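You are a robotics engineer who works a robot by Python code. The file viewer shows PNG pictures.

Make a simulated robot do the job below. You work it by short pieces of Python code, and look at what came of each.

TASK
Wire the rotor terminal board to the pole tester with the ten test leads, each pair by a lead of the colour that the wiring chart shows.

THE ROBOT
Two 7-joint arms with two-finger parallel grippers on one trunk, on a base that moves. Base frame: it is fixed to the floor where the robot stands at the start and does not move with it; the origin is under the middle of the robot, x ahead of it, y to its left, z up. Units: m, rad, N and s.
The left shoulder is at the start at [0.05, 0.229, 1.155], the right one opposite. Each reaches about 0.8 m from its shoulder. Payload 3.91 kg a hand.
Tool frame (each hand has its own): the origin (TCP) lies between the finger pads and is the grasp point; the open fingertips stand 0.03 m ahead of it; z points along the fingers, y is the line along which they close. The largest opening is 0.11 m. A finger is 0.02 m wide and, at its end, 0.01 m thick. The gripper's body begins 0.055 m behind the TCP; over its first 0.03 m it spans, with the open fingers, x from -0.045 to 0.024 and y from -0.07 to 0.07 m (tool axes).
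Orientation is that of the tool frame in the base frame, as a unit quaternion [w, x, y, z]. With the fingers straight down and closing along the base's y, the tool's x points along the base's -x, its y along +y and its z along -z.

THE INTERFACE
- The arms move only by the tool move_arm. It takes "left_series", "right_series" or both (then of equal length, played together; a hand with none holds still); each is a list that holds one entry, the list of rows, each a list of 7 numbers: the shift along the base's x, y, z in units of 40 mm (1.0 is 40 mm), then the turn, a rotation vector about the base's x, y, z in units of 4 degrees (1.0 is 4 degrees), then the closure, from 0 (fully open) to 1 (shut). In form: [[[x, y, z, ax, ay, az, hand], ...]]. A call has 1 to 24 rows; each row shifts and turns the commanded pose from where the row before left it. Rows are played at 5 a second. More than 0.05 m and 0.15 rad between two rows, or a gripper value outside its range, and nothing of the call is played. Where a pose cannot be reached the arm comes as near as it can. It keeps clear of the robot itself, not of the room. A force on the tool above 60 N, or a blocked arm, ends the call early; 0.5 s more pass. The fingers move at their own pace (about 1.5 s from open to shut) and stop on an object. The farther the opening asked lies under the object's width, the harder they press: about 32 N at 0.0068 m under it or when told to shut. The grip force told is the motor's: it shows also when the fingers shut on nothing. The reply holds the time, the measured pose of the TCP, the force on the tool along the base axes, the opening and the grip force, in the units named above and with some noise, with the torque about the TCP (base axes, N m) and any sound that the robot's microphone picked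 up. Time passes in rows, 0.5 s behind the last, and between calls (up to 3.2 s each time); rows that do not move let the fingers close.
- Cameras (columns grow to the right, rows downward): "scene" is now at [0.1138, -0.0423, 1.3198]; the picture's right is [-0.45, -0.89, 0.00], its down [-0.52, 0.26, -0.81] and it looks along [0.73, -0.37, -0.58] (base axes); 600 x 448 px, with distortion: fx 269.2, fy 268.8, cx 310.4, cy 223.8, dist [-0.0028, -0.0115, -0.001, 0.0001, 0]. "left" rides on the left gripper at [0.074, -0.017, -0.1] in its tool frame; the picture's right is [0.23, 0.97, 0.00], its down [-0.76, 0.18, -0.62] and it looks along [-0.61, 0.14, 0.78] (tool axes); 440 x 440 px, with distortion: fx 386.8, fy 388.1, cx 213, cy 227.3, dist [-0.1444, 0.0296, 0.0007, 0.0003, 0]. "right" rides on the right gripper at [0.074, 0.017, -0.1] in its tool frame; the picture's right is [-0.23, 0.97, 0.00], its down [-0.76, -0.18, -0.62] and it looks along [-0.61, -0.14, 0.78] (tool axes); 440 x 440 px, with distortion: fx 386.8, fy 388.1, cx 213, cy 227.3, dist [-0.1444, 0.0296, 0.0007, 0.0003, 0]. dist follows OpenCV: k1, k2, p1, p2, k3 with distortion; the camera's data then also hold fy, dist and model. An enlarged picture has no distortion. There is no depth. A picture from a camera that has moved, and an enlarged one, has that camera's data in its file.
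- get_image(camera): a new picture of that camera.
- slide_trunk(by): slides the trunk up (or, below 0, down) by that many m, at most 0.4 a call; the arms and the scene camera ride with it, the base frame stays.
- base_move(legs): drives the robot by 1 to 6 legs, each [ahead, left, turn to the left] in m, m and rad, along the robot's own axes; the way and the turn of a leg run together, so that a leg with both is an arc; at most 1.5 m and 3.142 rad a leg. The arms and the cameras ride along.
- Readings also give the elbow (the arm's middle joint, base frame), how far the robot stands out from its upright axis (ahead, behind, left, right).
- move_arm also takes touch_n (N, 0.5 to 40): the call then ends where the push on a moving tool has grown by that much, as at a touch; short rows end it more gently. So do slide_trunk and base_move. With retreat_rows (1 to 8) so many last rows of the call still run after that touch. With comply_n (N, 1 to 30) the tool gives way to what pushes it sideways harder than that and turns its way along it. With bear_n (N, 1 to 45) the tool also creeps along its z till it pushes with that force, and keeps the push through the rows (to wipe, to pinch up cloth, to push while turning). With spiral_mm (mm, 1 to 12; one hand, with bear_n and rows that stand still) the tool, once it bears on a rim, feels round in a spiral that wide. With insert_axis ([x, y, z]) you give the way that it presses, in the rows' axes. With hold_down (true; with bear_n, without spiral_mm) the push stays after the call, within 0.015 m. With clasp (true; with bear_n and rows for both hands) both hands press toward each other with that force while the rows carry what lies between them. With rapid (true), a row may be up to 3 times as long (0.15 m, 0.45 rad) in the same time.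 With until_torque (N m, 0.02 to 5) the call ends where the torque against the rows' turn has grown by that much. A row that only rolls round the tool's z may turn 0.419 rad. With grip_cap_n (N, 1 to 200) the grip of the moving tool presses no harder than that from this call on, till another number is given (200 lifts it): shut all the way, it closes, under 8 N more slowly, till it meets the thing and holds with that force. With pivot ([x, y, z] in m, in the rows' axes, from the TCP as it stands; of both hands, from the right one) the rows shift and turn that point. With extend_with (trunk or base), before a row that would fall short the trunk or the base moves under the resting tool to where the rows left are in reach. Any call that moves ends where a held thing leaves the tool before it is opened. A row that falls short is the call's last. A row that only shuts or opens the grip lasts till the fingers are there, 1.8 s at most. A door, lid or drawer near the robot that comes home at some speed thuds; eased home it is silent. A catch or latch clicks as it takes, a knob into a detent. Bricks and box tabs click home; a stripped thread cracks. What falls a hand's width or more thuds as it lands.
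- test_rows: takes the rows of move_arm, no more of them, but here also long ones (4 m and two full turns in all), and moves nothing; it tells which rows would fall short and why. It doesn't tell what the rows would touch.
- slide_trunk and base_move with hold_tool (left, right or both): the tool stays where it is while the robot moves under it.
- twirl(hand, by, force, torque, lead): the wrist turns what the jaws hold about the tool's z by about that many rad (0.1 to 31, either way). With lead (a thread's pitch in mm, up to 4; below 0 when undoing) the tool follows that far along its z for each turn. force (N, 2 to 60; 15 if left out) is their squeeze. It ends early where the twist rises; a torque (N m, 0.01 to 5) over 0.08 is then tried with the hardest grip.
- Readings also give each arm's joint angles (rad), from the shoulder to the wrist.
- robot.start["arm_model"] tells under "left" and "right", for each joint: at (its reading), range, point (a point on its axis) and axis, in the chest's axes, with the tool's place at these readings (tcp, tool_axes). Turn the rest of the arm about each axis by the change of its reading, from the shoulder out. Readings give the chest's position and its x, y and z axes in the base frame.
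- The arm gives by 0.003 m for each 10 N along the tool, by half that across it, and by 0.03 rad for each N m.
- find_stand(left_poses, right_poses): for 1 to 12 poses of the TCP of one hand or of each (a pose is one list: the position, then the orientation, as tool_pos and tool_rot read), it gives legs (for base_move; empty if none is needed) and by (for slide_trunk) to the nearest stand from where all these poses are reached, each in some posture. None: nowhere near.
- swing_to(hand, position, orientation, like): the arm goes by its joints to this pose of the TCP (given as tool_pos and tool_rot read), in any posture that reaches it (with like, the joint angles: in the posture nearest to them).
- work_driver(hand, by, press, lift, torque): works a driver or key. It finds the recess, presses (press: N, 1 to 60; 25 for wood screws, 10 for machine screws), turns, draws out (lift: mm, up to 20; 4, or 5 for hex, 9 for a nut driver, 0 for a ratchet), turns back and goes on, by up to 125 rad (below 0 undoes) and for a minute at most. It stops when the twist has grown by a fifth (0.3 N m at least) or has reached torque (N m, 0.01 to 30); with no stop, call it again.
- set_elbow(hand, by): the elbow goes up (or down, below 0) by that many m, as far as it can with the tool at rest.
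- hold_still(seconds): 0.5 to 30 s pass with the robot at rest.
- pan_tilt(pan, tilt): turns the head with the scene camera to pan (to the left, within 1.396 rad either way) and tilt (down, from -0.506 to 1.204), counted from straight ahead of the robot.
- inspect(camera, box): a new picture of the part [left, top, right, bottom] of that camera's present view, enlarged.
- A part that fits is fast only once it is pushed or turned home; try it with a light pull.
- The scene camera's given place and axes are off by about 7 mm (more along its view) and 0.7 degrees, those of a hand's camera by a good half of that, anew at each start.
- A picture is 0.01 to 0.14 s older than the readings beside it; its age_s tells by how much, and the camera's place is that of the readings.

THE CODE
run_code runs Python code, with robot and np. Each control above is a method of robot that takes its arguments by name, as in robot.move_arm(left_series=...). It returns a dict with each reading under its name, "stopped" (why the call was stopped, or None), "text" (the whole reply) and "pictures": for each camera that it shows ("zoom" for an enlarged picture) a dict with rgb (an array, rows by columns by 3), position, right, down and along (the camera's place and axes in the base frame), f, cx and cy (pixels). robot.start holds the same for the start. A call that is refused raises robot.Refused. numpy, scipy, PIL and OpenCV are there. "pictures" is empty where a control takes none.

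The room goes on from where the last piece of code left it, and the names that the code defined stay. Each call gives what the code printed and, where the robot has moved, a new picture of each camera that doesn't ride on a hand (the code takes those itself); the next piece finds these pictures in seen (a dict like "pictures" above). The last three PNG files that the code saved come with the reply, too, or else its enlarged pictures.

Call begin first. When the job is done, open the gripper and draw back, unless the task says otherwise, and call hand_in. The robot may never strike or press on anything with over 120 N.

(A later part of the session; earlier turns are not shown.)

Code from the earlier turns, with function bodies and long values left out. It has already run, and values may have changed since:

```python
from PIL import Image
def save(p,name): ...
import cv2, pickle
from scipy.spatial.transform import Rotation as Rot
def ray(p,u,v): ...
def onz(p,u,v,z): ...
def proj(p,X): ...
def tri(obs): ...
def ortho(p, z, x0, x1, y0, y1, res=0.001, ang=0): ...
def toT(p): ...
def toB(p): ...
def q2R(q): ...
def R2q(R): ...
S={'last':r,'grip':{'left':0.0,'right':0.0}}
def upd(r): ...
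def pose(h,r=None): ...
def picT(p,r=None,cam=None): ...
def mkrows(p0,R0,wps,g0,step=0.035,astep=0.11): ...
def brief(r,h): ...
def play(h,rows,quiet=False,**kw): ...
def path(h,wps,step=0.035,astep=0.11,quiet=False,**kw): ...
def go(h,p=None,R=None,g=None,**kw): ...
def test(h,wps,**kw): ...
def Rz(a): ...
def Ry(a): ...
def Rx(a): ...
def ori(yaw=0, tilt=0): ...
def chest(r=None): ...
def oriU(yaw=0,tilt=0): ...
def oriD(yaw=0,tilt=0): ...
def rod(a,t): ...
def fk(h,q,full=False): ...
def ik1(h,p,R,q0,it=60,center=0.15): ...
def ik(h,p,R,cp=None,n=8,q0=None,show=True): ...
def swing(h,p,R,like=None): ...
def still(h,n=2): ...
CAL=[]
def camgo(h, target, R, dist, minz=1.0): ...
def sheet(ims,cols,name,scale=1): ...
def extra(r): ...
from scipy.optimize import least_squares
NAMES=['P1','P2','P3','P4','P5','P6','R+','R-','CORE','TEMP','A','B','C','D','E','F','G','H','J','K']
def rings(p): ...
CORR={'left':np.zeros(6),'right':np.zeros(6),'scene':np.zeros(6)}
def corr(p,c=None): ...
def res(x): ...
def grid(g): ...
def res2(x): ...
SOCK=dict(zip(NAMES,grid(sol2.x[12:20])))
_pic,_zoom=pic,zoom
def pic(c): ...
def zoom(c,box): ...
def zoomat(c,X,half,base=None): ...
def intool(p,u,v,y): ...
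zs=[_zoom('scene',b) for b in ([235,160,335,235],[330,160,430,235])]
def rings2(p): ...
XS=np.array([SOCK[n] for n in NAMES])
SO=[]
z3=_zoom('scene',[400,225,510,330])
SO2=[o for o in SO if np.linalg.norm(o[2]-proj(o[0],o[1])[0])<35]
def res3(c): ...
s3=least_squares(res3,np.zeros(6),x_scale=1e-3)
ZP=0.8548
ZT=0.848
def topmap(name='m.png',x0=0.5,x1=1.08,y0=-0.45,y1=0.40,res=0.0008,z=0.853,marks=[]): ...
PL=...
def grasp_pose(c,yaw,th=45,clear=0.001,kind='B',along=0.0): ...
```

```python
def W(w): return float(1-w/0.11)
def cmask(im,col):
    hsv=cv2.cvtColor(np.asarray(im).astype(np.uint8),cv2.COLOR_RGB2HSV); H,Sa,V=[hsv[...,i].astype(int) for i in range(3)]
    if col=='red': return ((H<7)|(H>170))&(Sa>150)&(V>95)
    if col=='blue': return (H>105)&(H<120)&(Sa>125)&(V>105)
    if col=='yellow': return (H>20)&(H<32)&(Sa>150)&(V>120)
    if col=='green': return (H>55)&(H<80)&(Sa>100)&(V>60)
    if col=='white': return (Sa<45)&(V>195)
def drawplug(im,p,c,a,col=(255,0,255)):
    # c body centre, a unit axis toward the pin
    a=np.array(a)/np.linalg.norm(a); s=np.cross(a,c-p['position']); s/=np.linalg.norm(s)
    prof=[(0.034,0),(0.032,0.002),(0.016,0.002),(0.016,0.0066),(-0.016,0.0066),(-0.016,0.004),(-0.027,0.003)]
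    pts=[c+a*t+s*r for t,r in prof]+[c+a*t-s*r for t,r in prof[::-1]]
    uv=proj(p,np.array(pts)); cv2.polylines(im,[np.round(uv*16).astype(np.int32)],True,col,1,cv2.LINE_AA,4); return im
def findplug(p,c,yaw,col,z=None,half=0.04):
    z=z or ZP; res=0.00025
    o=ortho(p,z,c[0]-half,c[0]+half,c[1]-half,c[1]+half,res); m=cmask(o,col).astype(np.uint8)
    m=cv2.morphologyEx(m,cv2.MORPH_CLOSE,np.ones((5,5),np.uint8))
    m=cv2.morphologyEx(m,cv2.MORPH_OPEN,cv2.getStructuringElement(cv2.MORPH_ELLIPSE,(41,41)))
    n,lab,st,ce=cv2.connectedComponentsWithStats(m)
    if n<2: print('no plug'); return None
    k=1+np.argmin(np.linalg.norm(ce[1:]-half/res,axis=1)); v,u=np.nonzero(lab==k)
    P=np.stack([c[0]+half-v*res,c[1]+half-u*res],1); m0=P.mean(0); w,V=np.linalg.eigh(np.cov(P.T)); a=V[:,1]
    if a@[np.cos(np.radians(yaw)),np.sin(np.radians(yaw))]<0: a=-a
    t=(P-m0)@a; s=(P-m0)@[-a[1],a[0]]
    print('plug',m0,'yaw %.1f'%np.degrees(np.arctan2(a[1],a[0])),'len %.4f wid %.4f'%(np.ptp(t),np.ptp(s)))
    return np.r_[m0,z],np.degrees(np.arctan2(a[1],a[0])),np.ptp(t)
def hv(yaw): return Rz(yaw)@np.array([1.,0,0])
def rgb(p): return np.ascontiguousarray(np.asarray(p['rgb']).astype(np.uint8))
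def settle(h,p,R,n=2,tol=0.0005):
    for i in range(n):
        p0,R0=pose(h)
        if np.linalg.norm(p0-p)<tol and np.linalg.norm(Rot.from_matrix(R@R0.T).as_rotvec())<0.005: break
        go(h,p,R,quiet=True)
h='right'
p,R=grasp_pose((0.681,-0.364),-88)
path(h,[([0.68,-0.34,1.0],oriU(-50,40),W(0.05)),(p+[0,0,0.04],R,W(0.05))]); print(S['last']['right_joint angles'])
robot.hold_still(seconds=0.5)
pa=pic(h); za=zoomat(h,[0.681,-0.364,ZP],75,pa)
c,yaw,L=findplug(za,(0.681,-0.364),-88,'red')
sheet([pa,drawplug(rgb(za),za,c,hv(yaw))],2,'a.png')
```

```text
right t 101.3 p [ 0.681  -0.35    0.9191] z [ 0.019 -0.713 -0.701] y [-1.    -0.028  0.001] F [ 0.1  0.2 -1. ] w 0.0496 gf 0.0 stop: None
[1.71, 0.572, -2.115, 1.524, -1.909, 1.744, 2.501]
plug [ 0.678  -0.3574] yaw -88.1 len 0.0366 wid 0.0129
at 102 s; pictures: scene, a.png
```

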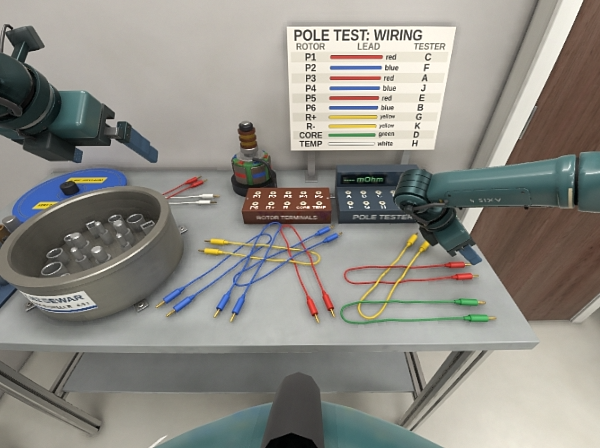

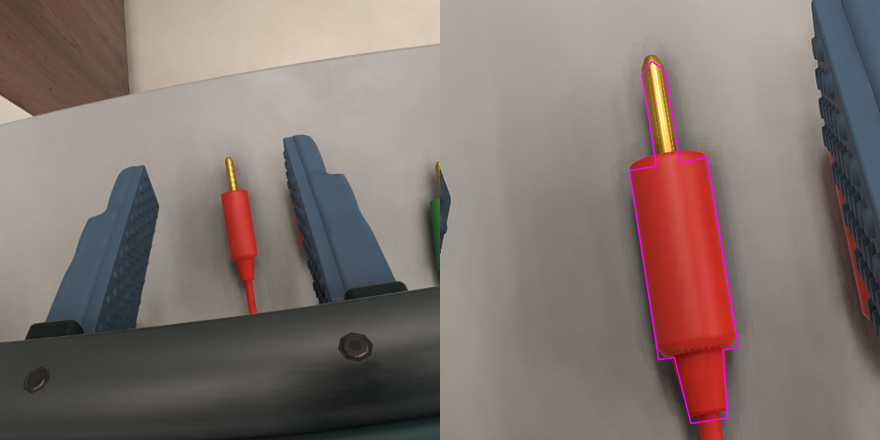

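```python
_fp=findplug
def findplug(p,c,yaw,col,z=None,half=0.04):
    o=_fp(p,c,yaw,col,z,half)
    if o is None: return None
    return o[0]+0.0012*hv(o[1]),o[1],o[2]
c=c+0.0012*hv(yaw)
p,R=grasp_pose(c,yaw)
go(h,p+[0,0,0.012],R,W(0.024)); still(h,3); settle(h,p+[0,0,0.012],R); brief(S['last'],h)
r=go(h,p+[0,0,-0.006],R,step=0.002,touch_n=2.5)
def lowcorner(h):
    P,R=pose(h); return min((P+R@np.array([sx*0.01,0,0.03]))[2] for sx in(-1,1))
print(p,lowcorner(h))
r=upd(robot.hold_still(seconds=0.6)); brief(r,h); print(lowcorner(h))
za=zoomat(h,c,90); save(za,'z0.png')
```

```text
right t 102.7 p [ 0.6782 -0.3444  0.889 ] z [ 0.027 -0.707 -0.706] y [-0.999 -0.039  0.   ] F [-0.4 -0.6  0.5] w 0.0238 gf 0.0 stop: None
right t 104.4 p [ 0.677  -0.3431  0.8899] z [ 0.026 -0.705 -0.709] y [-0.999 -0.038  0.   ] F [-0.5 -0.4 -1.1] w 0.0238 gf 0.1 stop: None
   >> stopped in row 8 (right hand): the force on the tool changed by as much as was asked; the commanded pose now lies on the row's line, as far along as the tool got
right t 106.5 p [ 0.6792 -0.3453  0.879 ] z [ 0.027 -0.707 -0.706] y [-0.999 -0.039  0.   ] F [-0.3 -0.6  0.2] w 0.0238 gf 0.2 stop: stopped in row 8 (right hand): the force on the tool changed by as much as was asked; the commanded pose now lies on the row's line, as far along as the tool got
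[ 0.6776 -0.3445  0.8773] 0.8507307349830816
right t 107.1 p [ 0.6777 -0.3441  0.8782] z [ 0.025 -0.704 -0.709] y [-0.999 -0.037  0.002] F [ 1.2  0.6 -0.1] w 0.0238 gf 0.0 stop: None
0.849870788612225
at 107 s; pictures: scene, z0.png
```

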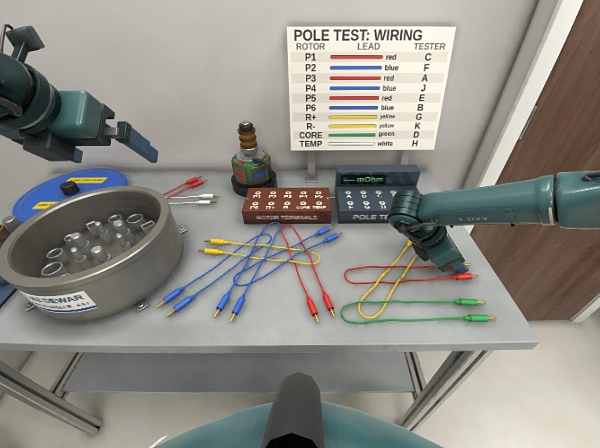

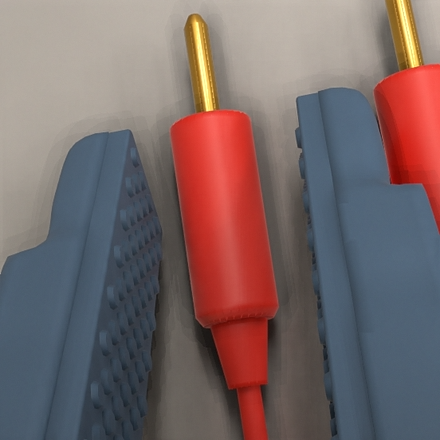

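```python
for i in range(8):
    r=upd(robot.hold_still(seconds=0.5)); z=zoom(h,[140,70,320,250]); P,Rr=z['tool']
    m=cmask(z['rgb'],'red'); m[:,330:]=0; m[330:]=0; v,u=np.nonzero(m)
    print(pose(h,r)[0],P,toT(r['right_force']).round(1),'px %.1f %.1f'%(u.mean(),v.mean()),'pred',proj(z,c)[0].round(1), chest()[0])
```

```text
[ 0.6778 -0.3442  0.8782] [ 0.6778 -0.3442  0.8782] [-0.   0.1 -0.3] px 180.6 268.5 pred [183.3 314.6] [ 0.1718 -0.0295  1.155 ]
[ 0.6778 -0.3442  0.8782] [ 0.6778 -0.3442  0.8782] [0.3 0.1 0.6] px 180.7 268.6 pred [183.3 314.7] [ 0.1718 -0.0295  1.155 ]
[ 0.6778 -0.3442  0.8782] [ 0.6778 -0.3442  0.8782] [-0.8  0.  -0.2] px 180.8 268.5 pred [183.4 314.7] [ 0.1718 -0.0295  1.155 ]
[ 0.6778 -0.3442  0.8782] [ 0.6778 -0.3442  0.8782] [-0.1  0.6 -0.4] px 180.8 268.4 pred [183.1 314.2] [ 0.1718 -0.0295  1.155 ]
[ 0.6778 -0.3442  0.8782] [ 0.6778 -0.3442  0.8782] [0.  0.7 1.2] px 180.8 268.4 pred [183.1 314.2] [ 0.1718 -0.0295  1.155 ]
[ 0.6778 -0.3442  0.8782] [ 0.6778 -0.3442  0.8782] [-0.4  0.2 -1. ] px 180.8 268.4 pred [183.1 314.2] [ 0.1718 -0.0295  1.155 ]
[ 0.6778 -0.3442  0.8782] [ 0.6778 -0.3442  0.8782] [1.4 0.4 0.4] px 180.8 268.4 pred [183.4 314.7] [ 0.1718 -0.0295  1.155 ]
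[ 0.6778 -0.3442  0.8782] [ 0.6778 -0.3442  0.8782] [ 0.9 -0.3  0. ] px 180.8 268.4 pred [183.4 314.7] [ 0.1718 -0.0295  1.155 ]
at 111 s; pictures: scene, 156_zoom.png, 158_zoom.png, 160_zoom.png
```

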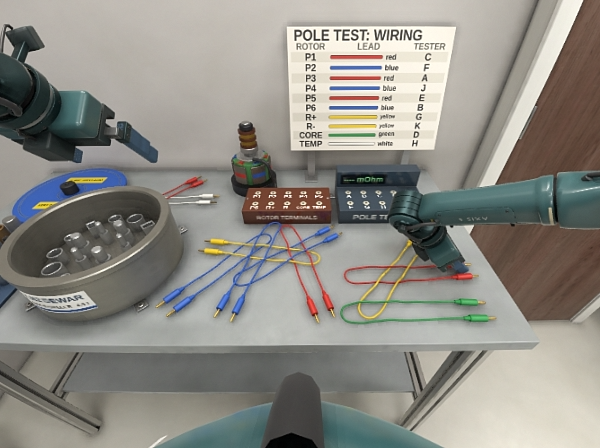

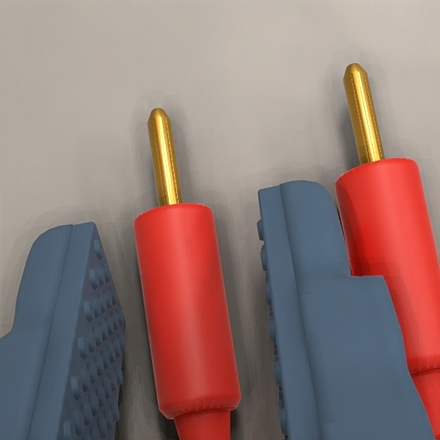

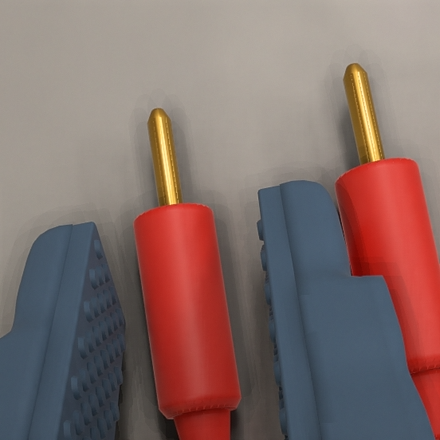

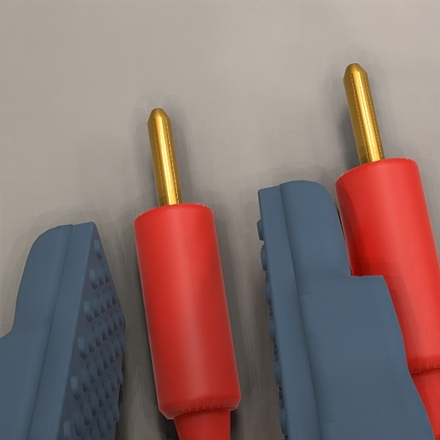

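```python
def shift(h,d,n=1,g=None,tail=0,**kw):
    d=toB(np.array(d,float))/n/0.04; g=S['grip'][h] if g is None else g
    return play(h,[[*map(float,d),0,0,0,g]]*n+[[0,0,0,0,0,0,g]]*tail,**kw)
def hold(s=0.5): return upd(robot.hold_still(seconds=s))
for i in range(6):
    shift(h,[0,0,-0.0005],quiet=True); r=hold(0.8); F=toT(r['right_force']); print(pose(h)[0],round(lowcorner(h),4),F.round(1))
    if F[2]>2.0: break
```

```text
[ 0.6777 -0.3441  0.8782] 0.85 [-0.1  0.1  3.1]
at 112 s; pictures: scene
```

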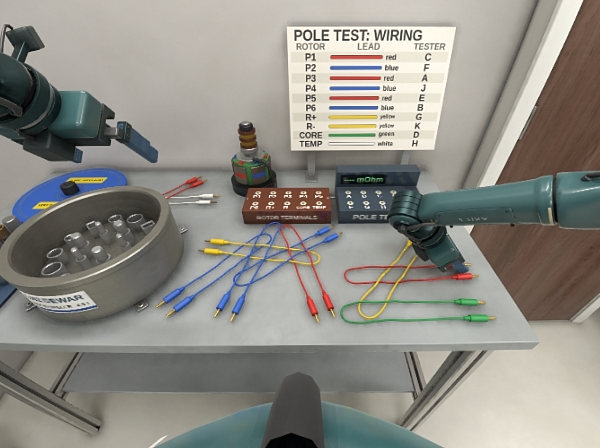

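```python
ZT=0.85; ZP=0.856
shift(h,[0,0,0.0008],quiet=True); r=hold(0.6); brief(r,h)
z0=zoomat(h,c,90); c0=findplug(z0,c,yaw,'red')
r=shift(h,[0,0,0],g=1.0,tail=3); r=hold(0.6); brief(r,h)
z1=zoomat(h,c,90); c1=findplug(z1,c,yaw,'red')
P,Rr=pose(h); HELD={'right':(Rr.T@(c1[0]-P),Rr.T@hv(c1[1]))}; print(HELD)
r=shift(h,[0,0,0.04],n=4); r=hold(0.6); brief(r,h)
def heldpose(h,r=None):
    P,Rr=pose(h,r); return P+Rr@HELD[h][0],Rr@HELD[h][1]
z2=zoomat(h,heldpose(h)[0],90)
z3=zoomat('scene',heldpose(h)[0],37)
sheet([z0,z1,drawplug(rgb(z2),z2,*heldpose(h)),drawplug(rgb(z3),z3,*heldpose(h))],2,'a.png')
```

```text
right t 113.9 p [ 0.6782 -0.3447  0.8802] z [ 0.025 -0.706 -0.708] y [-0.999 -0.037  0.002] F [-0.2  0.2 -0.3] w 0.024 gf 0.1 stop: None
plug [ 0.6784 -0.3566] yaw -87.9 len 0.0369 wid 0.0127
right t 115.3 p [ 0.6789 -0.3431  0.8807] z [ 0.026 -0.708 -0.705] y [-0.999 -0.039  0.002] F [ 0.6 -0.6  0. ] w 0.0119 gf 31.7 stop: None
right t 115.9 p [ 0.6789 -0.3431  0.8807] z [ 0.025 -0.706 -0.708] y [-0.999 -0.037  0.002] F [-0.9 -0.1  0.1] w 0.0119 gf 31.7 stop: None
plug [ 0.6795 -0.3661] yaw -91.2 len 0.0158 wid 0.0108
{'right': (array([-0.0003,  0.0004,  0.0346]), array([0.7062, 0.059 , 0.7055]))}
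right t 117.1 p [ 0.6791 -0.3451  0.9181] z [ 0.025 -0.706 -0.708] y [-0.999 -0.037  0.002] F [-0.3 -0.3 -0.6] w 0.0119 gf 31.9 stop: None
right t 117.7 p [ 0.679  -0.3451  0.9178] z [ 0.025 -0.706 -0.708] y [-0.999 -0.037  0.002] F [ 0.4 -0.1 -0.2] w 0.0119 gf 32.0 stop: None
at 118 s; pictures: scene, a.png
```

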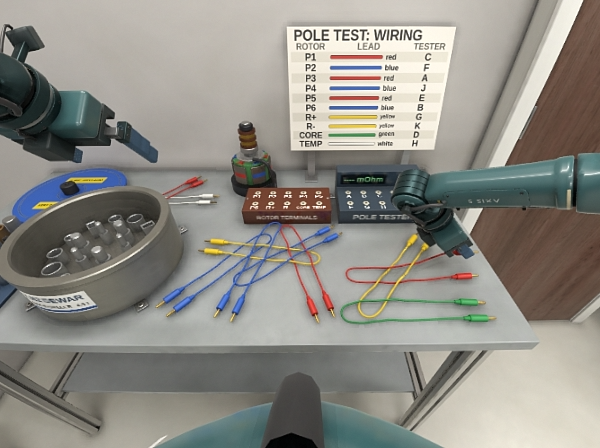

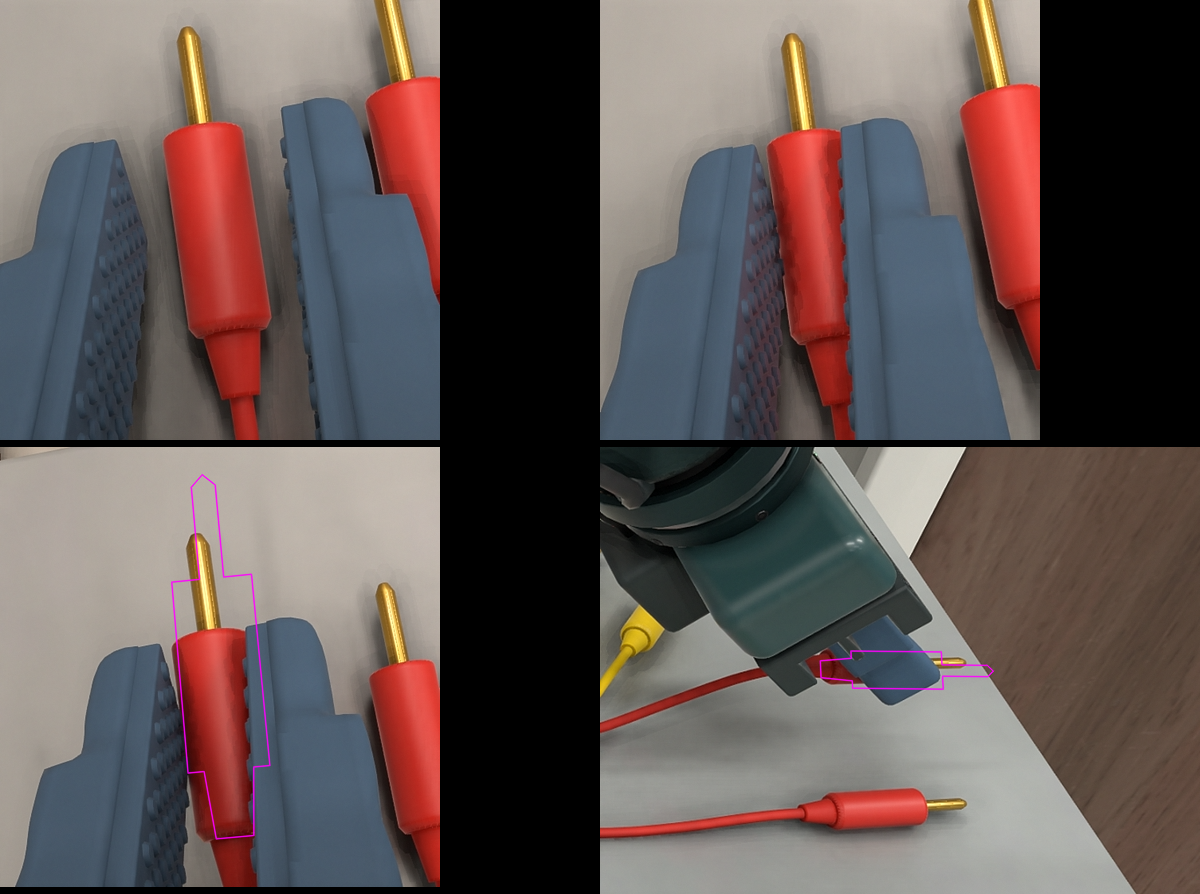

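```python
P,Rr=z1['tool']; tip=onz(z1,193,33,ZP); t_t=Rr.T@(tip-P); print(t_t)
a_t=Rr.T@hv(-87.9); a_t[1]=0; a_t/=np.linalg.norm(a_t); t_t[1]=0
HELD['right']=(t_t-0.034*a_t,a_t); print(HELD)
print('corner ahead of body centre',(np.array([0.01,0,0.03])-HELD['right'][0])@a_t)
for yaw2 in (90,60,30,0):
    print(yaw2); ik('right',[0.8,-0.3,1.02],oriD(yaw2,45),n=6)
```

```text
[0.0161 0.0018 0.051 ]
{'right': (array([-0.0079,  0.    ,  0.027 ]), array([0.7075, 0.    , 0.7067]))}
corner ahead of body centre 0.014826632832808658
90
   right [ 1.55  0.5  -1.47  0.43 -0.88  1.64  1.53] margin 0.37 elbow [ 0.5  -0.39  1.15] cur
   right [ 1.44  0.47 -0.94  0.43  1.79 -1.73 -1.57] margin 0.27 elbow [ 0.5  -0.38  1.13] 
   right [1.66 0.1  1.98 0.43 1.86 1.84 1.15] margin 0.16 elbow [ 0.53 -0.31  1.17] 
60
   right [ 1.52  0.86 -1.48  1.14 -1.02  1.06  2.22] margin 0.78 elbow [ 0.44 -0.48  1.15] cur
   right [ 1.17  0.75 -0.8   1.14  1.66 -1.32 -0.83] margin 0.68 elbow [ 0.45 -0.46  1.08] 
   right [ 1.86 -0.18  2.11  1.14  1.84  1.55  1.16] margin 0.22 elbow [ 0.52 -0.22  1.23] 
   right [-1.08  2.49  0.56  1.14 -0.02  0.83  1.74] margin 0.07 elbow [ 0.45 -0.44  1.26] 
30
   right [ 1.04  0.82 -0.75  1.49  1.22 -1.15 -0.07] margin 0.86 elbow [ 0.42 -0.48  1.06] 
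   right [-1.05  2.33  0.75  1.49  2.1  -0.43 -0.16] margin 0.11 elbow [ 0.42 -0.48  1.25] 
   right [ 2.01 -0.36  2.23  1.49  1.95  1.17  1.37] margin 0.04 elbow [ 0.49 -0.16  1.27] 
   right [ 0.89  0.65 -0.42  1.49 -2.12  1.34  2.97] margin 0.03 elbow [ 0.43 -0.44  1.01] cur
0
   right [ 1.27  0.85 -1.15  1.64  0.85 -1.18  0.78] margin 0.83 elbow [ 0.43 -0.48  1.1 ] 
   right [ 1.66  0.89 -1.7   1.64 -2.13  0.97 -2.19] margin 0.73 elbow [ 0.43 -0.49  1.17] 
   right [ 1.02  0.73 -0.76  1.64  0.7  -1.34  0.61] margin 0.67 elbow [ 0.43 -0.45  1.04] 
   right [-0.98  2.45  0.68  1.64  1.2  -0.6   1.22] margin 0.11 elbow [ 0.44 -0.45  1.28]
at 118 s; pictures: none, as the robot has not moved
```

```python
p,R=grasp_pose(c,yaw); 
go(h,p+[0,0,0.008],R,quiet=True); r=go(h,p+[0,0,0.001],R,step=0.002,touch_n=4); print(lowcorner(h))
shift(h,[0,0,0],g=W(0.024),tail=2,quiet=True); shift(h,[0,0,0.03],n=2)
for th in (45,50,55):
    p,R=grasp_pose(c,yaw,th,along=-0.004); print(th,p); ik(h,p,R,n=0)
```

```text
right t 120.1 p [ 0.6776 -0.342   0.8813] z [ 0.021 -0.706 -0.708] y [-1.   -0.03  0.  ] F [-0.2 -0.8 -0.3] w 0.0119 gf 32.0 stop: None
0.8529928085883361
right t 122.6 p [ 0.679  -0.3404  0.9107] z [ 0.023 -0.706 -0.708] y [-0.999 -0.035  0.002] F [-0.7 -1.1 -0.4] w 0.0237 gf 0.0 stop: None
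45 [ 0.6774 -0.3405  0.8793]
   right [ 1.55  0.57 -2.01  1.49 -2.02  1.76  2.52] margin 0.24 elbow [ 0.49 -0.41  1.14] cur
50 [ 0.6774 -0.339   0.8779]
   right [ 1.55  0.51 -2.06  1.46 -2.04  1.8   2.55] margin 0.21 elbow [ 0.5  -0.4   1.14] cur
55 [ 0.6773 -0.3376  0.8764]
   right [ 1.55  0.46 -2.1   1.43 -2.05  1.84  2.57] margin 0.17 elbow [ 0.51 -0.38  1.14] cur
at 123 s; pictures: scene
```

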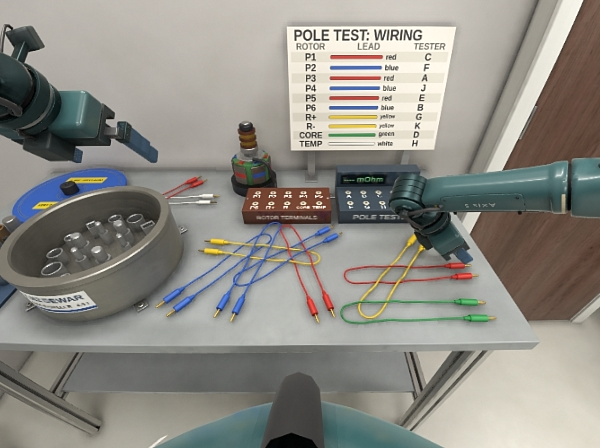

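```python
YOFF={'right':0.0016,'left':0.0}
def goldmask(im):
    hsv=cv2.cvtColor(np.asarray(im).astype(np.uint8),cv2.COLOR_RGB2HSV); H,Sa,V=[hsv[...,i].astype(int) for i in range(3)]
    return (H>=12)&(H<=32)&(Sa>95)&(V>50)
def findpin(p,c,a,wide=0.005):
    # returns tip pixel, unit image direction (toward tip), visible length in m
    u0,u1=proj(p,np.array([c+a*0.016,c+a*0.034])); sc=p['f']/((c+a*0.025-p['position'])@p['along'])
    m=goldmask(p['rgb']).astype(np.uint8); k=max(3,int(sc*0.0015)|1)
    m=cv2.morphologyEx(m,cv2.MORPH_CLOSE,np.ones((k,k),np.uint8))
    big=cv2.morphologyEx(m,cv2.MORPH_OPEN,cv2.getStructuringElement(cv2.MORPH_ELLIPSE,(int(sc*0.007)|1,)*2))
    m[cv2.dilate(big,np.ones((k+2,k+2),np.uint8))>0]=0
    m=cv2.morphologyEx(m,cv2.MORPH_OPEN,np.ones((k,k),np.uint8))
    n,lab,st,ce=cv2.connectedComponentsWithStats(m); best=None
    for i in range(1,n):
        if st[i,4]<(sc*0.003)**2: continue
        d=np.linalg.norm(ce[i]-(u0+u1)/2)/sc
        if d<wide+0.006 and (best is None or d<best[0]): best=(d,i)
    if best is None: return None
    v,u=np.nonzero(lab==best[1]); P=np.stack([u,v],1).astype(float); m0=P.mean(0); d0=(u1-u0)/np.linalg.norm(u1-u0)
    w,V=np.linalg.eigh(np.cov(P.T)); d=V[:,1]*np.sign(V[:,1]@d0)
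    if w[1]/w[0]<3: d=d0
    t=(P-m0)@d; 
    sel=(t>t.min()+sc*0.002)&(t<t.max()-sc*0.003)
    if sel.sum()>50 and w[1]/w[0]>6:
        nrm=np.array([-d[1],d[0]]); s=(P-m0)@nrm; b=np.polyfit(t[sel],s[sel],1); m0=m0+nrm*b[1]; d=d+nrm*b[0]; d/=np.linalg.norm(d); t=(P-m0)@d
    return m0+d*(t.max()+0.5),d,np.ptp(t)/sc
def touchdown(h,depth,lim=2.0):
    r=shift(h,[0,0,-depth],n=max(1,int(depth/0.002)),touch_n=4,quiet=True) 
    for i in range(10):
        r=hold(0.6); F=toT(r[h+'_force'])
        if F[2]>7: shift(h,[0,0,0.0005],quiet=True)
        elif F[2]>lim: break
        else: shift(h,[0,0,-0.0005],quiet=True)
    print('touch: corner z %.4f F'%lowcorner(h),F.round(1))
def play(h,rows,quiet=False,**kw):
    for i in range(0,len(rows),24):
        r=upd(robot.move_arm(**{h+'_series':[rows[i:i+24]]},**kw))
        S['grip'][h]=rows[min(i+23,len(rows)-1)][6]
        if not(quiet and 'touch_n' in kw): extra(r)
        if r['stopped']: break
    if not quiet or (r['stopped'] and 'touch_n' not in kw): brief(r,h)
    return r
def brief(r,h):
    p,R=pose(h,r)
    print(h,'t',r['t'],'p',p,'z',R[:,2].round(3),'y',R[:,1].round(3),'F',toT(r[h+'_force']).round(1),'w',r[h+'_gripper_width'],'gf',r[h+'_grip_force'],'STOP' if r['stopped'] else '')
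def fine(h,p,R,n=3,tol=0.0007):
    for i in range(n):
        hold(0.5); p0,R0=pose(h)
        if np.linalg.norm(p0-p)<tol and np.linalg.norm(Rot.from_matrix(R@R0.T).as_rotvec())<0.008: return
        go(h,p,R,quiet=True)
    hold(0.5)
def look_plug(h,c,yaw,col):
    c=np.r_[c[:2],ZP]; z=zoomat(h,c,85); o=findplug(z,c,yaw,col); im=rgb(z)
    if o is None: return None,None,im
    c,yaw,L=o; f=findpin(z,c,hv(yaw))
    if f is not None and f[2]>0.011:
        tip=onz(z,*f[0],ZP); c2=tip-0.034*hv(yaw); print(' by tip',c2[:2],'diff mm',((c2-c)*1000).round(1)[:2])
        c=c+hv(yaw)*((c2-c)@hv(yaw))
    return c,yaw,drawplug(im,z,c,hv(yaw))
def grab(h,c,yaw,th=52,along=-0.004,w=0.024):
    p,R=grasp_pose(c,yaw,th,clear=0.0,along=along); p=p-R[:,1]*YOFF[h]
    go(h,pose(h)[0],None,W(w),quiet=True)
    go(h,p+[0,0,0.009],R,quiet=True); fine(h,p+[0,0,0.009],R,tol=0.001)
    touchdown(h,0.011)
    if lowcorner(h)>ZT+0.003: print('too high, not closing'); return None
    shift(h,[0,0,0],g=1.0,tail=2,quiet=True); r=hold(0.6); brief(r,h)
    z=zoom(h,GBOX[h]); f=findpin(z,np.r_[c[:2],ZP],hv(yaw)); P,Rr=z['tool']
    tip=onz(z,*f[0],ZP); t_t=Rr.T@(tip-P); a_t=Rr.T@hv(yaw); a_t[1]=0; a_t/=np.linalg.norm(a_t)
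    HELD[h]=(t_t-0.034*a_t,a_t); print('held',HELD[h],'tip px',f[0].round(1),f[1].round(3),'corner ahead %.4f'%((np.array([0.01,0,0.03])-HELD[h][0])@a_t))
    return z
GBOX={'right':[160,90,340,270],'left':[95,90,275,270]}
def ownpin(h):
    z=zoom(h,GBOX[h]); f=findpin(z,*heldpose(h)); pred=proj(z,heldpose(h)[0]+0.034*heldpose(h)[1])[0]
    print('own tip px',None if f is None else (f[0].round(1),f[1].round(3),round(f[2],4)),'pred',pred.round(1)); return z,f
p,R=grasp_pose(c,yaw,52); go(h,p+[0,0,0.035],R,W(0.045),quiet=True); hold(0.6)
c,yaw,im0=look_plug(h,c,yaw,'red')
z1=grab(h,c,yaw)
shift(h,[0,0,0.04],n=4); hold(0.5)
z2,f=ownpin(h); z3=zoomat('scene',heldpose(h)[0],37)
sheet([im0,z1,drawplug(rgb(z2),z2,*heldpose(h)),drawplug(rgb(z3),z3,*heldpose(h))],2,'a.png')
```

```text
plug [ 0.6761 -0.3562] yaw -88.3 len 0.0376 wid 0.0129
 by tip [ 0.676  -0.3571] diff mm [-0.2  0.3]
touch: corner z 0.8505 F [-2.3 -0.5  2.8]
right t 134.1 p [ 0.6773 -0.336   0.8768] z [ 0.021 -0.79  -0.613] y [-1.    -0.025 -0.002] F [-1.   1.2  2.7] w 0.0115 gf 32.0 
held (array([-0.0047,  0.0009,  0.0279]), array([0.6126, 0.    , 0.7904])) tip px [117.8  46. ] [-0.135 -0.991] corner ahead 0.0107
right t 135.3 p [ 0.6756 -0.3358  0.917 ] z [ 0.02  -0.788 -0.615] y [-1.    -0.023 -0.003] F [-0.3  0.5  0. ] w 0.0115 gf 31.9 
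own tip px (array([117.7,  46. ]), array([-0.135, -0.991]), np.float64(0.0137)) pred [120.3  53.2]
at 136 s; pictures: scene, a.png
```

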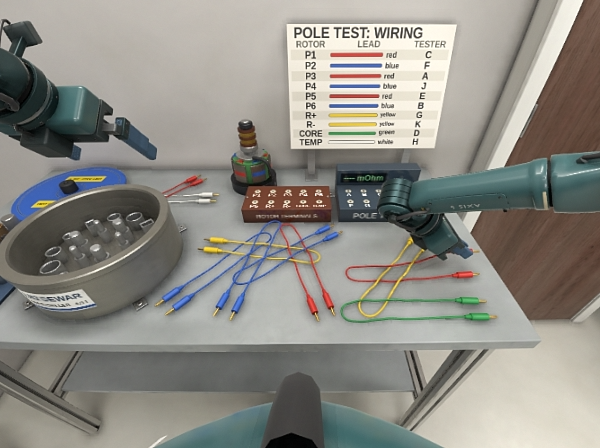

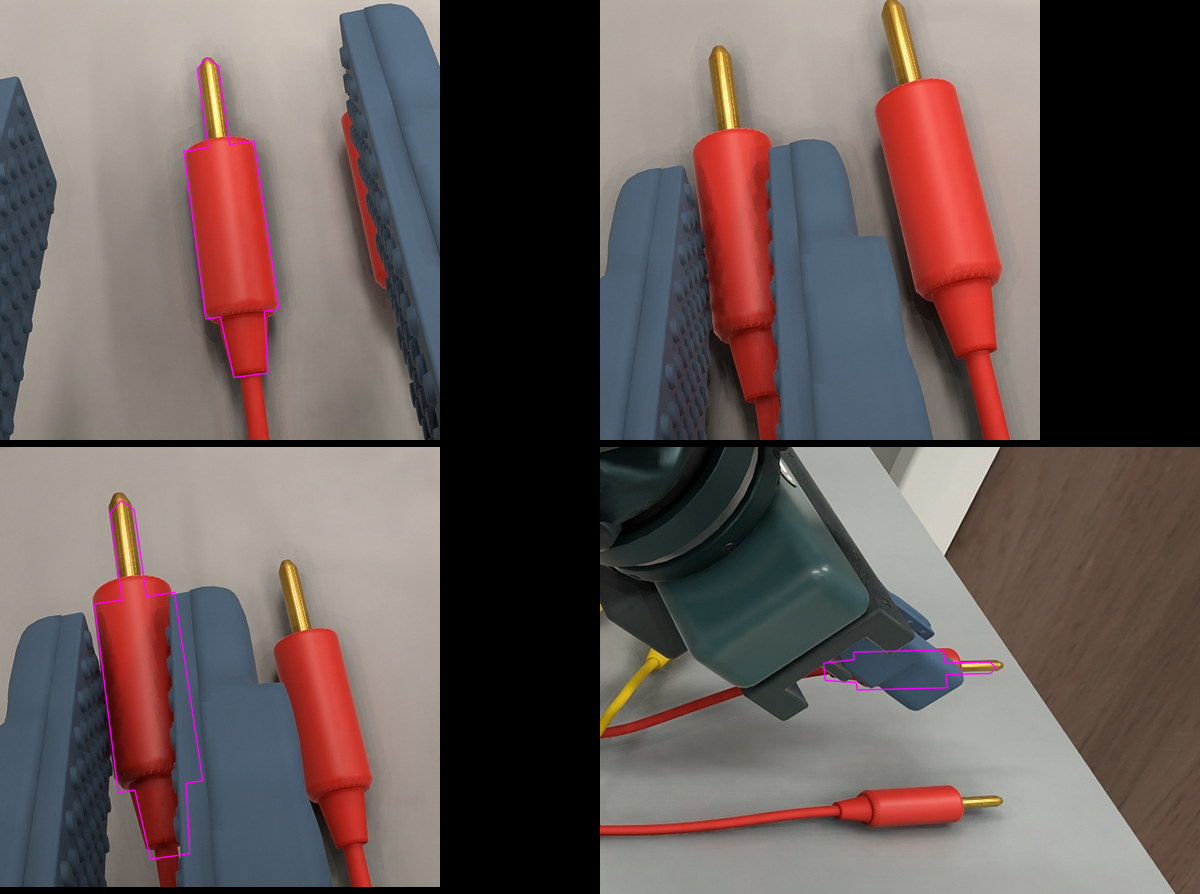

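```python
r=robot.inspect(camera='right',box=GBOX['right']); print(list(r.keys()))
MOUNT={}
for hh in('left','right'):
    ts=[];Ms=[]
    for p_ in CAL:
        if p_['cam']!=hh: continue
        P,Rr=p_['tool']; ts.append(Rr.T@(p_['position']-P)); Ms.append(Rr.T@np.stack([p_['right'],p_['down'],p_['along']],1))
    MOUNT[hh]=(np.median(ts,0),Rot.from_matrix(np.array(Ms)).mean().as_matrix()); print(np.array(ts).std(0),MOUNT[hh])
```

```text
['stopped', 'text', '2.37 times; it has an f, cx and cy of its own', 'pictures']
[0.0007 0.0009 0.0009] (array([ 0.0736, -0.0172, -0.1004]), array([[ 0.2271, -0.7624, -0.6059],
       [ 0.9739,  0.1779,  0.1412],
       [ 0.0001, -0.6222,  0.7829]]))
[0.0005 0.0007 0.0007] (array([ 0.0733,  0.0167, -0.1002]), array([[-0.226 , -0.7618, -0.607 ],
       [ 0.9741, -0.177 , -0.1406],
       [-0.0004, -0.6231,  0.7821]]))
at 136 s; pictures: 211_zoom.png
```

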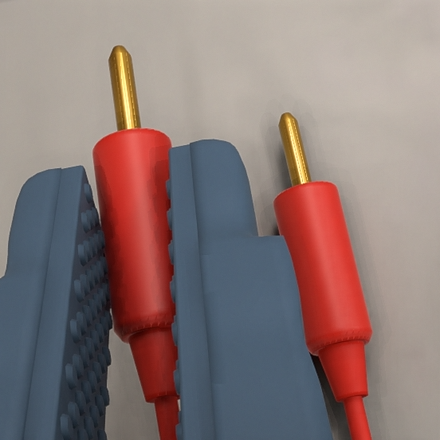

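```python
for hh in('left','right'):
    ts=[];Ms=[]
    for i in range(3):
        hold(0.7); p_=_pic(hh); P,Rr=pose(hh); ts.append(Rr.T@(p_['position']-P)); Ms.append(Rr.T@np.stack([p_['right'],p_['down'],p_['along']],1))
    print(np.array(ts),Ms[-1])
al=np.array([-0.6065,0.141,0.7825]); al/=np.linalg.norm(al); ri=np.array([al[1],-al[0],0]); ri/=np.linalg.norm(ri); dn=np.cross(al,ri)
ML=np.stack([ri,dn,al],1); MR=np.diag([1,-1,1])@ML@np.diag([-1,1,1]); print(ML,MR)
```

```text
[[ 0.0724 -0.0167 -0.1002]
 [ 0.0724 -0.0167 -0.1002]
 [ 0.0724 -0.0167 -0.1002]] [[ 0.227  -0.7629 -0.6052]
 [ 0.9739  0.1773  0.1418]
 [-0.0009 -0.6218  0.7832]]
[[ 0.0736  0.0171 -0.0992]
 [ 0.0737  0.017  -0.0992]
 [ 0.0737  0.017  -0.0992]] [[-0.2278 -0.7607 -0.6078]
 [ 0.9737 -0.1795 -0.1402]
 [-0.0025 -0.6238  0.7816]]
[[ 0.2264 -0.7622 -0.6065]
 [ 0.974   0.1772  0.141 ]
 [ 0.     -0.6227  0.7825]] [[-0.2264 -0.7622 -0.6065]
 [ 0.974  -0.1772 -0.141 ]
 [ 0.     -0.6227  0.7825]]
at 140 s; pictures: scene
```

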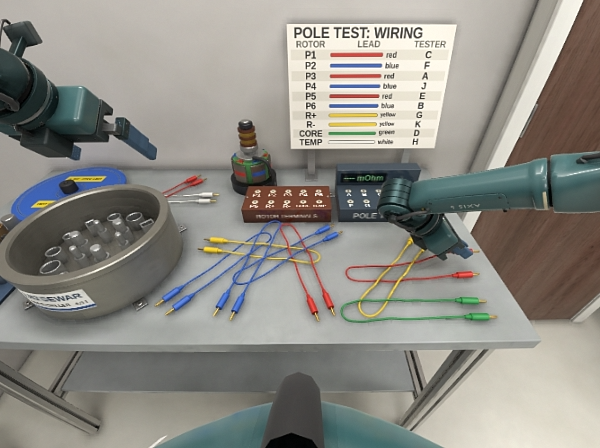

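```python
MOUNT={'left':(np.array([0.0736,-0.017,-0.1002]),ML),'right':(np.array([0.0736,0.017,-0.1002]),MR)}
def picT(p,r=None,cam=None):
    p=dict(p)
    for k in ('position','right','down','along'): p[k]=toT(p[k])
    p['cam']=cam
    if cam in MOUNT:
        M=np.stack([p['right'],p['down'],p['along']],1); U,_,Vt=np.linalg.svd(M); Rr=(U@Vt)@MOUNT[cam][1].T
        p['tool']=(p['position']-Rr@MOUNT[cam][0],Rr)
    return p
z=zoom(h,GBOX[h]); P,Rr=z['tool']; o,d=ray(z,117.8,46); o=Rr.T@(o-P); d=Rr.T@d
old=HELD[h][0]+0.034*HELD[h][1]; tip=o+d*((old-o)@d); print(old,tip); HELD[h]=(tip-0.034*HELD[h][1],HELD[h][1])
def pindown(h,yaw2):
    # tool orientation with the pin straight down and the fingers pointing along yaw2
    a=HELD[h][1]; zt=np.array([0,0,1.]); e=zt-a*(a@zt); e/=np.linalg.norm(e)
    A=np.stack([a,e,np.cross(a,e)],1); f=hv(yaw2); dn=np.array([0,0,-1.]); B=np.stack([dn,f,np.cross(dn,f)],1)
    return B@A.T
def tipat(h,X,R): return np.array(X)-R@(HELD[h][0]+0.034*HELD[h][1])
P,Rr=pose(h)
wps=[(P+[0.02,0,0.05],Rr),([0.73,-0.33,1.0],oriU(-90,0)),(tipat(h,[0.76,-0.3,0.97],pindown(h,65)),pindown(h,65))]
print(test(h,wps)['text'])
r=path(h,wps,step=0.02,astep=0.1); print(r['right_joint angles'])
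z2,f=ownpin(h); z3=zoomat('scene',heldpose(h)[0],90); sheet([pic(h),z3],2,'a.png')
```

```text
[0.0161 0.0009 0.0547] [0.0172 0.0005 0.0551]
every row is in reach
right t 144.6 p [ 0.7543 -0.3201  1.0228] z [ 0.264  0.555 -0.789] y [-0.905  0.425 -0.004] F [-0.4  0.1 -0.3] w 0.0115 gf 32.1 
[1.59, 0.969, -1.524, 1.297, -1.079, 1.185, 2.251]
own tip px (array([117.3,  45. ]), array([-0.136, -0.991]), np.float64(0.0139)) pred [112.   44.5]
at 145 s; pictures: scene, a.png
```

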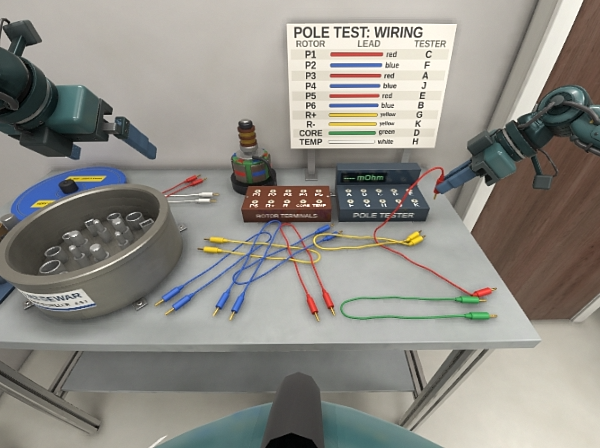

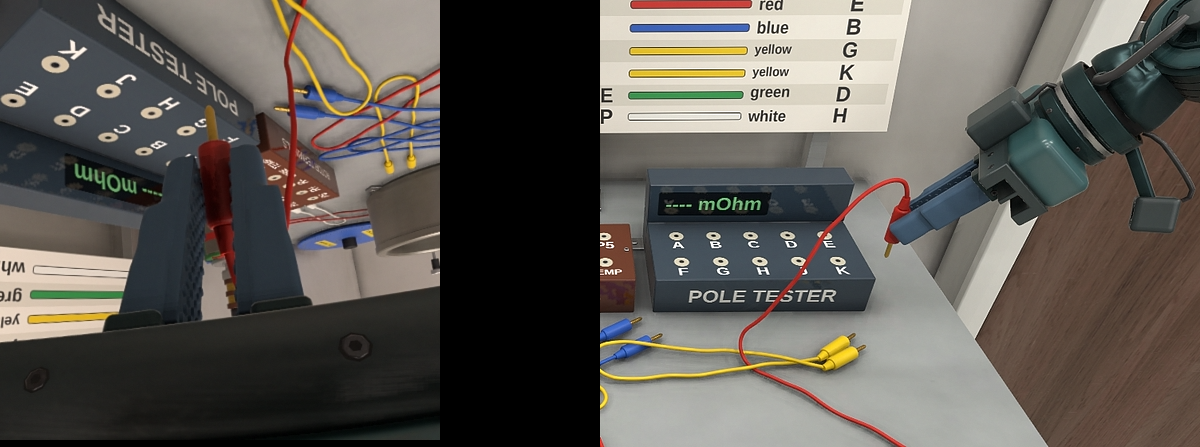

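```python
C0=[corr(p_) for p_ in CAL]
print('display top front left',tri([(C0[0],62,103),(C0[1],122,50),(C0[15],55,108)]))
print('display top back left',tri([(C0[0],60,66),(C0[15],47,50),(C0[3],154,73)]))
print('display foot left',tri([(C0[0],97,131),(C0[15],78,138)]))
R=pindown(h,45); X=SOCK['E']
wps=[(tipat(h,X+[-0.03,0,0.06],R),R),(tipat(h,X+[0,0,0.02],R),R)]
print(test(h,wps)['text'])
r=path(h,wps,step=0.02); print(r['right_joint angles']); hold(0.6)
def hovershot(h,X,cams=None,half={'scene':37,'left':75,'right':75}):
    ims=[];zs=[]
    for cam in cams or (h,'scene'):
        c_,a_=heldpose(h); z=zoomat(cam,(c_+a_*0.02+X)/2,half[cam]); im=drawplug(rgb(z),z,c_,a_)
        u,v=proj(z,X)[0]; cv2.drawMarker(im,(int(round(u)),int(round(v))),(0,255,255),0,9,1); ims.append(im); zs.append(z)
    return ims,zs
ims,zs=hovershot(h,X); sheet(ims,2,'a.png')
```

```text
display top front left (array([ 0.94  , -0.1089,  0.9419]), [np.float64(0.00260261332086127), np.float64(0.0031582983560669783), np.float64(0.0007329294425985993)])
display top back left (array([ 0.9706, -0.1117,  0.9491]), [np.float64(0.003208200122613471), np.float64(0.003201260826524619), np.float64(0.0005039335830944656)])
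display foot left (array([ 0.9356, -0.1135,  0.8993]), [np.float64(0.0006717292465694637), np.float64(0.000671729246569376)])
every row is in reach
right t 147.0 p [ 0.8953 -0.3234  0.9681] z [ 0.428  0.441 -0.789] y [-0.71   0.704  0.008] F [0.6 0.2 0.7] w 0.0115 gf 31.6 
[1.508, 0.358, -1.485, 0.234, -1.08, 1.155, 2.094]
at 148 s; pictures: scene, a.png
```

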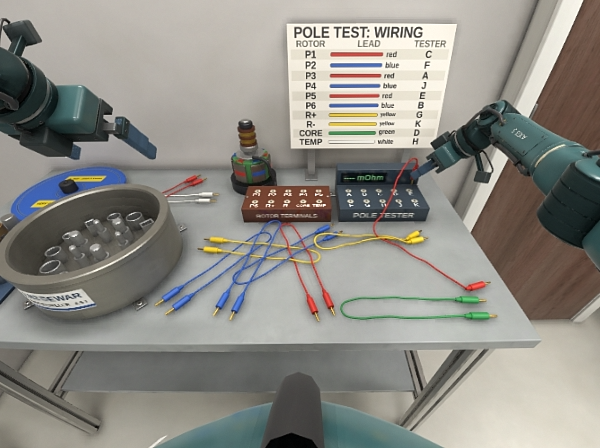

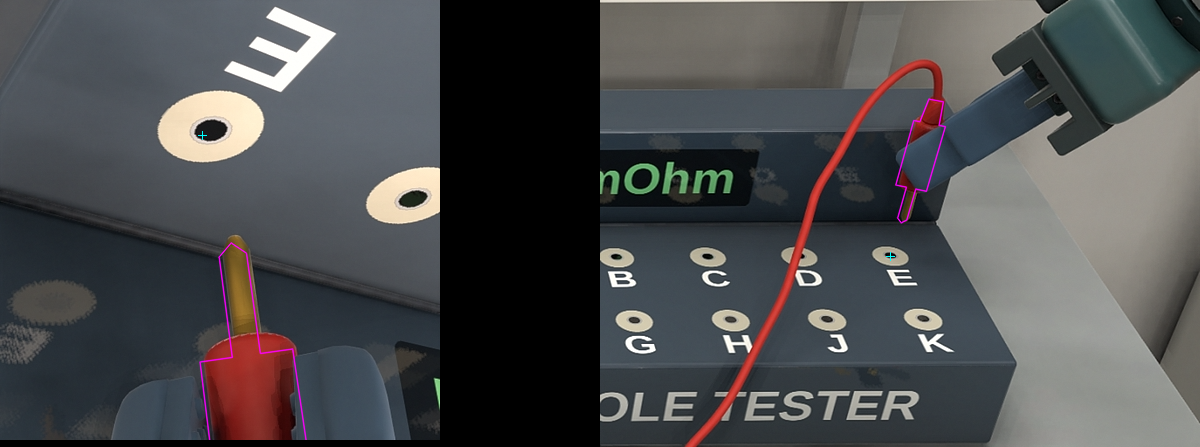

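```python
def findhole(p,X):
    uv=proj(p,X)[0]; sc=p['f']/((X-p['position'])@p['along']); g=cv2.cvtColor(rgb(p),cv2.COLOR_RGB2GRAY).astype(float)
    hsv=cv2.cvtColor(rgb(p),cv2.COLOR_RGB2HSV)
    m=((g<85)&(hsv[...,2]<95)).astype(np.uint8); n,lab,st,ce=cv2.connectedComponentsWithStats(m); best=None
    el=abs((X-p['position'])[2])/np.linalg.norm(X-p['position']); A=np.pi*(0.0022*sc)**2*el
    for i in range(1,n):
        d=np.linalg.norm(ce[i]-uv)/sc
        if 0.4*A<st[i,4]<1.9*A and d<0.004 and (best is None or d<best[0]): best=(d,i)
    return None if best is None else ce[best[1]]
def measure(h,X,cams=None,half={'scene':37,'left':70,'right':70}):
    ims=[]; A=np.zeros((3,3)); b=np.zeros(3); c_,a_=heldpose(h); t0=c_+a_*0.034
    Wp=np.diag([1/0.003**2,1/0.003**2,1/0.001**2]); A+=Wp; b+=Wp@t0; used=0
    for cam in cams or (h,'scene'):
        z=zoomat(cam,(t0+X)/2+[0,0,0.008],half[cam]); im=rgb(z); ho=findhole(z,X); f=findpin(z,c_,a_); pr_=proj(z,X)[0]
        cv2.drawMarker(im,tuple(np.round(pr_).astype(int).tolist()),(0,255,255),0,7,1)
        if ho is not None: cv2.drawMarker(im,tuple(np.round(ho).astype(int).tolist()),(0,255,0),1,7,1)
        if f is not None: cv2.drawMarker(im,tuple(np.round(f[0]).astype(int).tolist()),(255,0,255),1,7,1)
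        sc=z['f']/((X-z['position'])@z['along'])
        if ho is not None and f is not None:
            o,d=ray(z,*(f[0]-(ho-pr_))); M=(np.eye(3)-np.outer(d,d))/(0.0003 if cam!='scene' else 0.0006)**2; A+=M; b+=M@o; used+=1
            e=proj(z,np.array([t0,t0-a_*0.018])); e=e[0]-e[1]; e/=np.linalg.norm(e)
            print(' ',cam,'hole err mm',((ho-pr_)/sc*1000).round(1),'tip err mm',((f[0]-proj(z,t0)[0])/sc*1000).round(1),'pin angle %.1f'%np.degrees(np.arcsin(e[0]*f[1][1]-e[1]*f[1][0])),'len %.4f'%f[2])
        else: print(' ',cam,'missing',ho is None,f is None)
        ims.append(im)
    t=np.linalg.solve(A,b); print('  tip - socket mm: model',((t0-X)*1000).round(1),'seen',((t-X)*1000).round(1))
    return t-X,ims,used
R=pindown(h,30); p=tipat(h,X+[0,0,0.008],R)
go(h,p+[0,0,0.012],R,quiet=True); go(h,p,R,quiet=True); fine(h,p,R); brief(S['last'],h); print(S['last']['right_joint angles'])
e,ims,_=measure(h,X); sheet(ims,2,'a.png')
```

```text
right t 152.9 p [ 0.8935 -0.3197  0.9574] z [ 0.53   0.307 -0.79 ] y [-0.504  0.864 -0.002] F [-1.2 -0.4 -0.4] w 0.0115 gf 32.6 
[1.518, 0.553, -1.628, 0.709, -1.241, 0.878, 2.648]
  right hole err mm [ 1.3 -0.1] tip err mm [-0.7 -0.8] pin angle 0.5 len 0.0138
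  scene hole err mm [-0.2 -0.5] tip err mm [1.4 0.1] pin angle -1.1 len 0.0131
  tip - socket mm: model [-1.1 -0.7  8.5] seen [-0.9 -2.6  7.9]
at 153 s; pictures: scene, a.png
```

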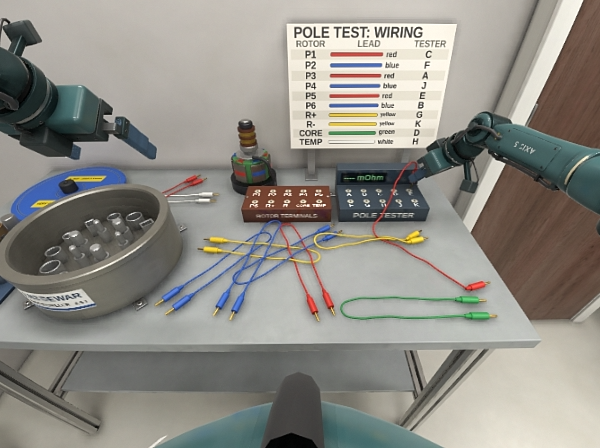

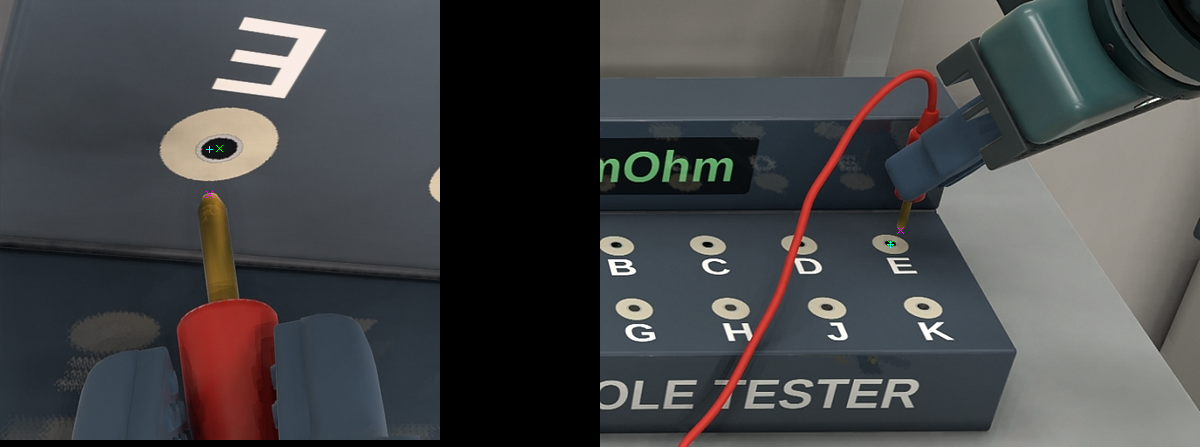

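```python
for i in range(3):
    shift(h,[-e[0],-e[1],0],quiet=True); hold(0.8); e,ims,_=measure(h,X)
    if np.linalg.norm(e[:2])<0.0008: break
z_start=pose(h)[0][2]-e[2]
r=shift(h,[0,0,-(e[2]+0.010)],n=9,touch_n=6); r=hold(0.6); brief(r,h); print('depth',z_start-pose(h)[0][2])
ims2,zs=hovershot(h,X); sheet(ims+ims2,2,'a.png')
```

```text
right hole err mm [1.  1.5] tip err mm [-1.1 -0.6] pin angle -0.0 len 0.0138
  scene hole err mm [-0.1 -0.5] tip err mm [2.1 1.4] pin angle -0.5 len 0.0132
  tip - socket mm: model [0.3 3.6 9. ] seen [-0.9  1.2  7.8]
  right hole err mm [0.9 0.8] tip err mm [-1.1 -0.1] pin angle 0.3 len 0.0139
  scene hole err mm [-0.1 -0.5] tip err mm [2.1 0.3] pin angle -0.6 len 0.0131
  tip - socket mm: model [1.7 1.5 8. ] seen [ 1.2 -0.7  7.6]
  right hole err mm [ 1.4 -0.3] tip err mm [ 0.3 -0.5] pin angle 0.1 len 0.0139
  scene hole err mm [-0.1 -0.5] tip err mm [ 0.5 -0.5] pin angle 5.2 len 0.0132
  tip - socket mm: model [0.3 1.3 7.5] seen [0.7 0.4 7.2]
right t 159.1 p [ 0.8949 -0.3167  0.9427] z [ 0.531  0.308 -0.789] y [-0.504  0.864 -0.002] F [-0.4 -1.1  3.5] w 0.0115 gf 31.7 
right t 159.7 p [ 0.8949 -0.3168  0.9427] z [ 0.531  0.308 -0.789] y [-0.504  0.864 -0.002] F [-1.4 -0.9  3.2] w 0.0115 gf 31.7 
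depth 0.006541783089318964
at 160 s; pictures: scene, a.png
```

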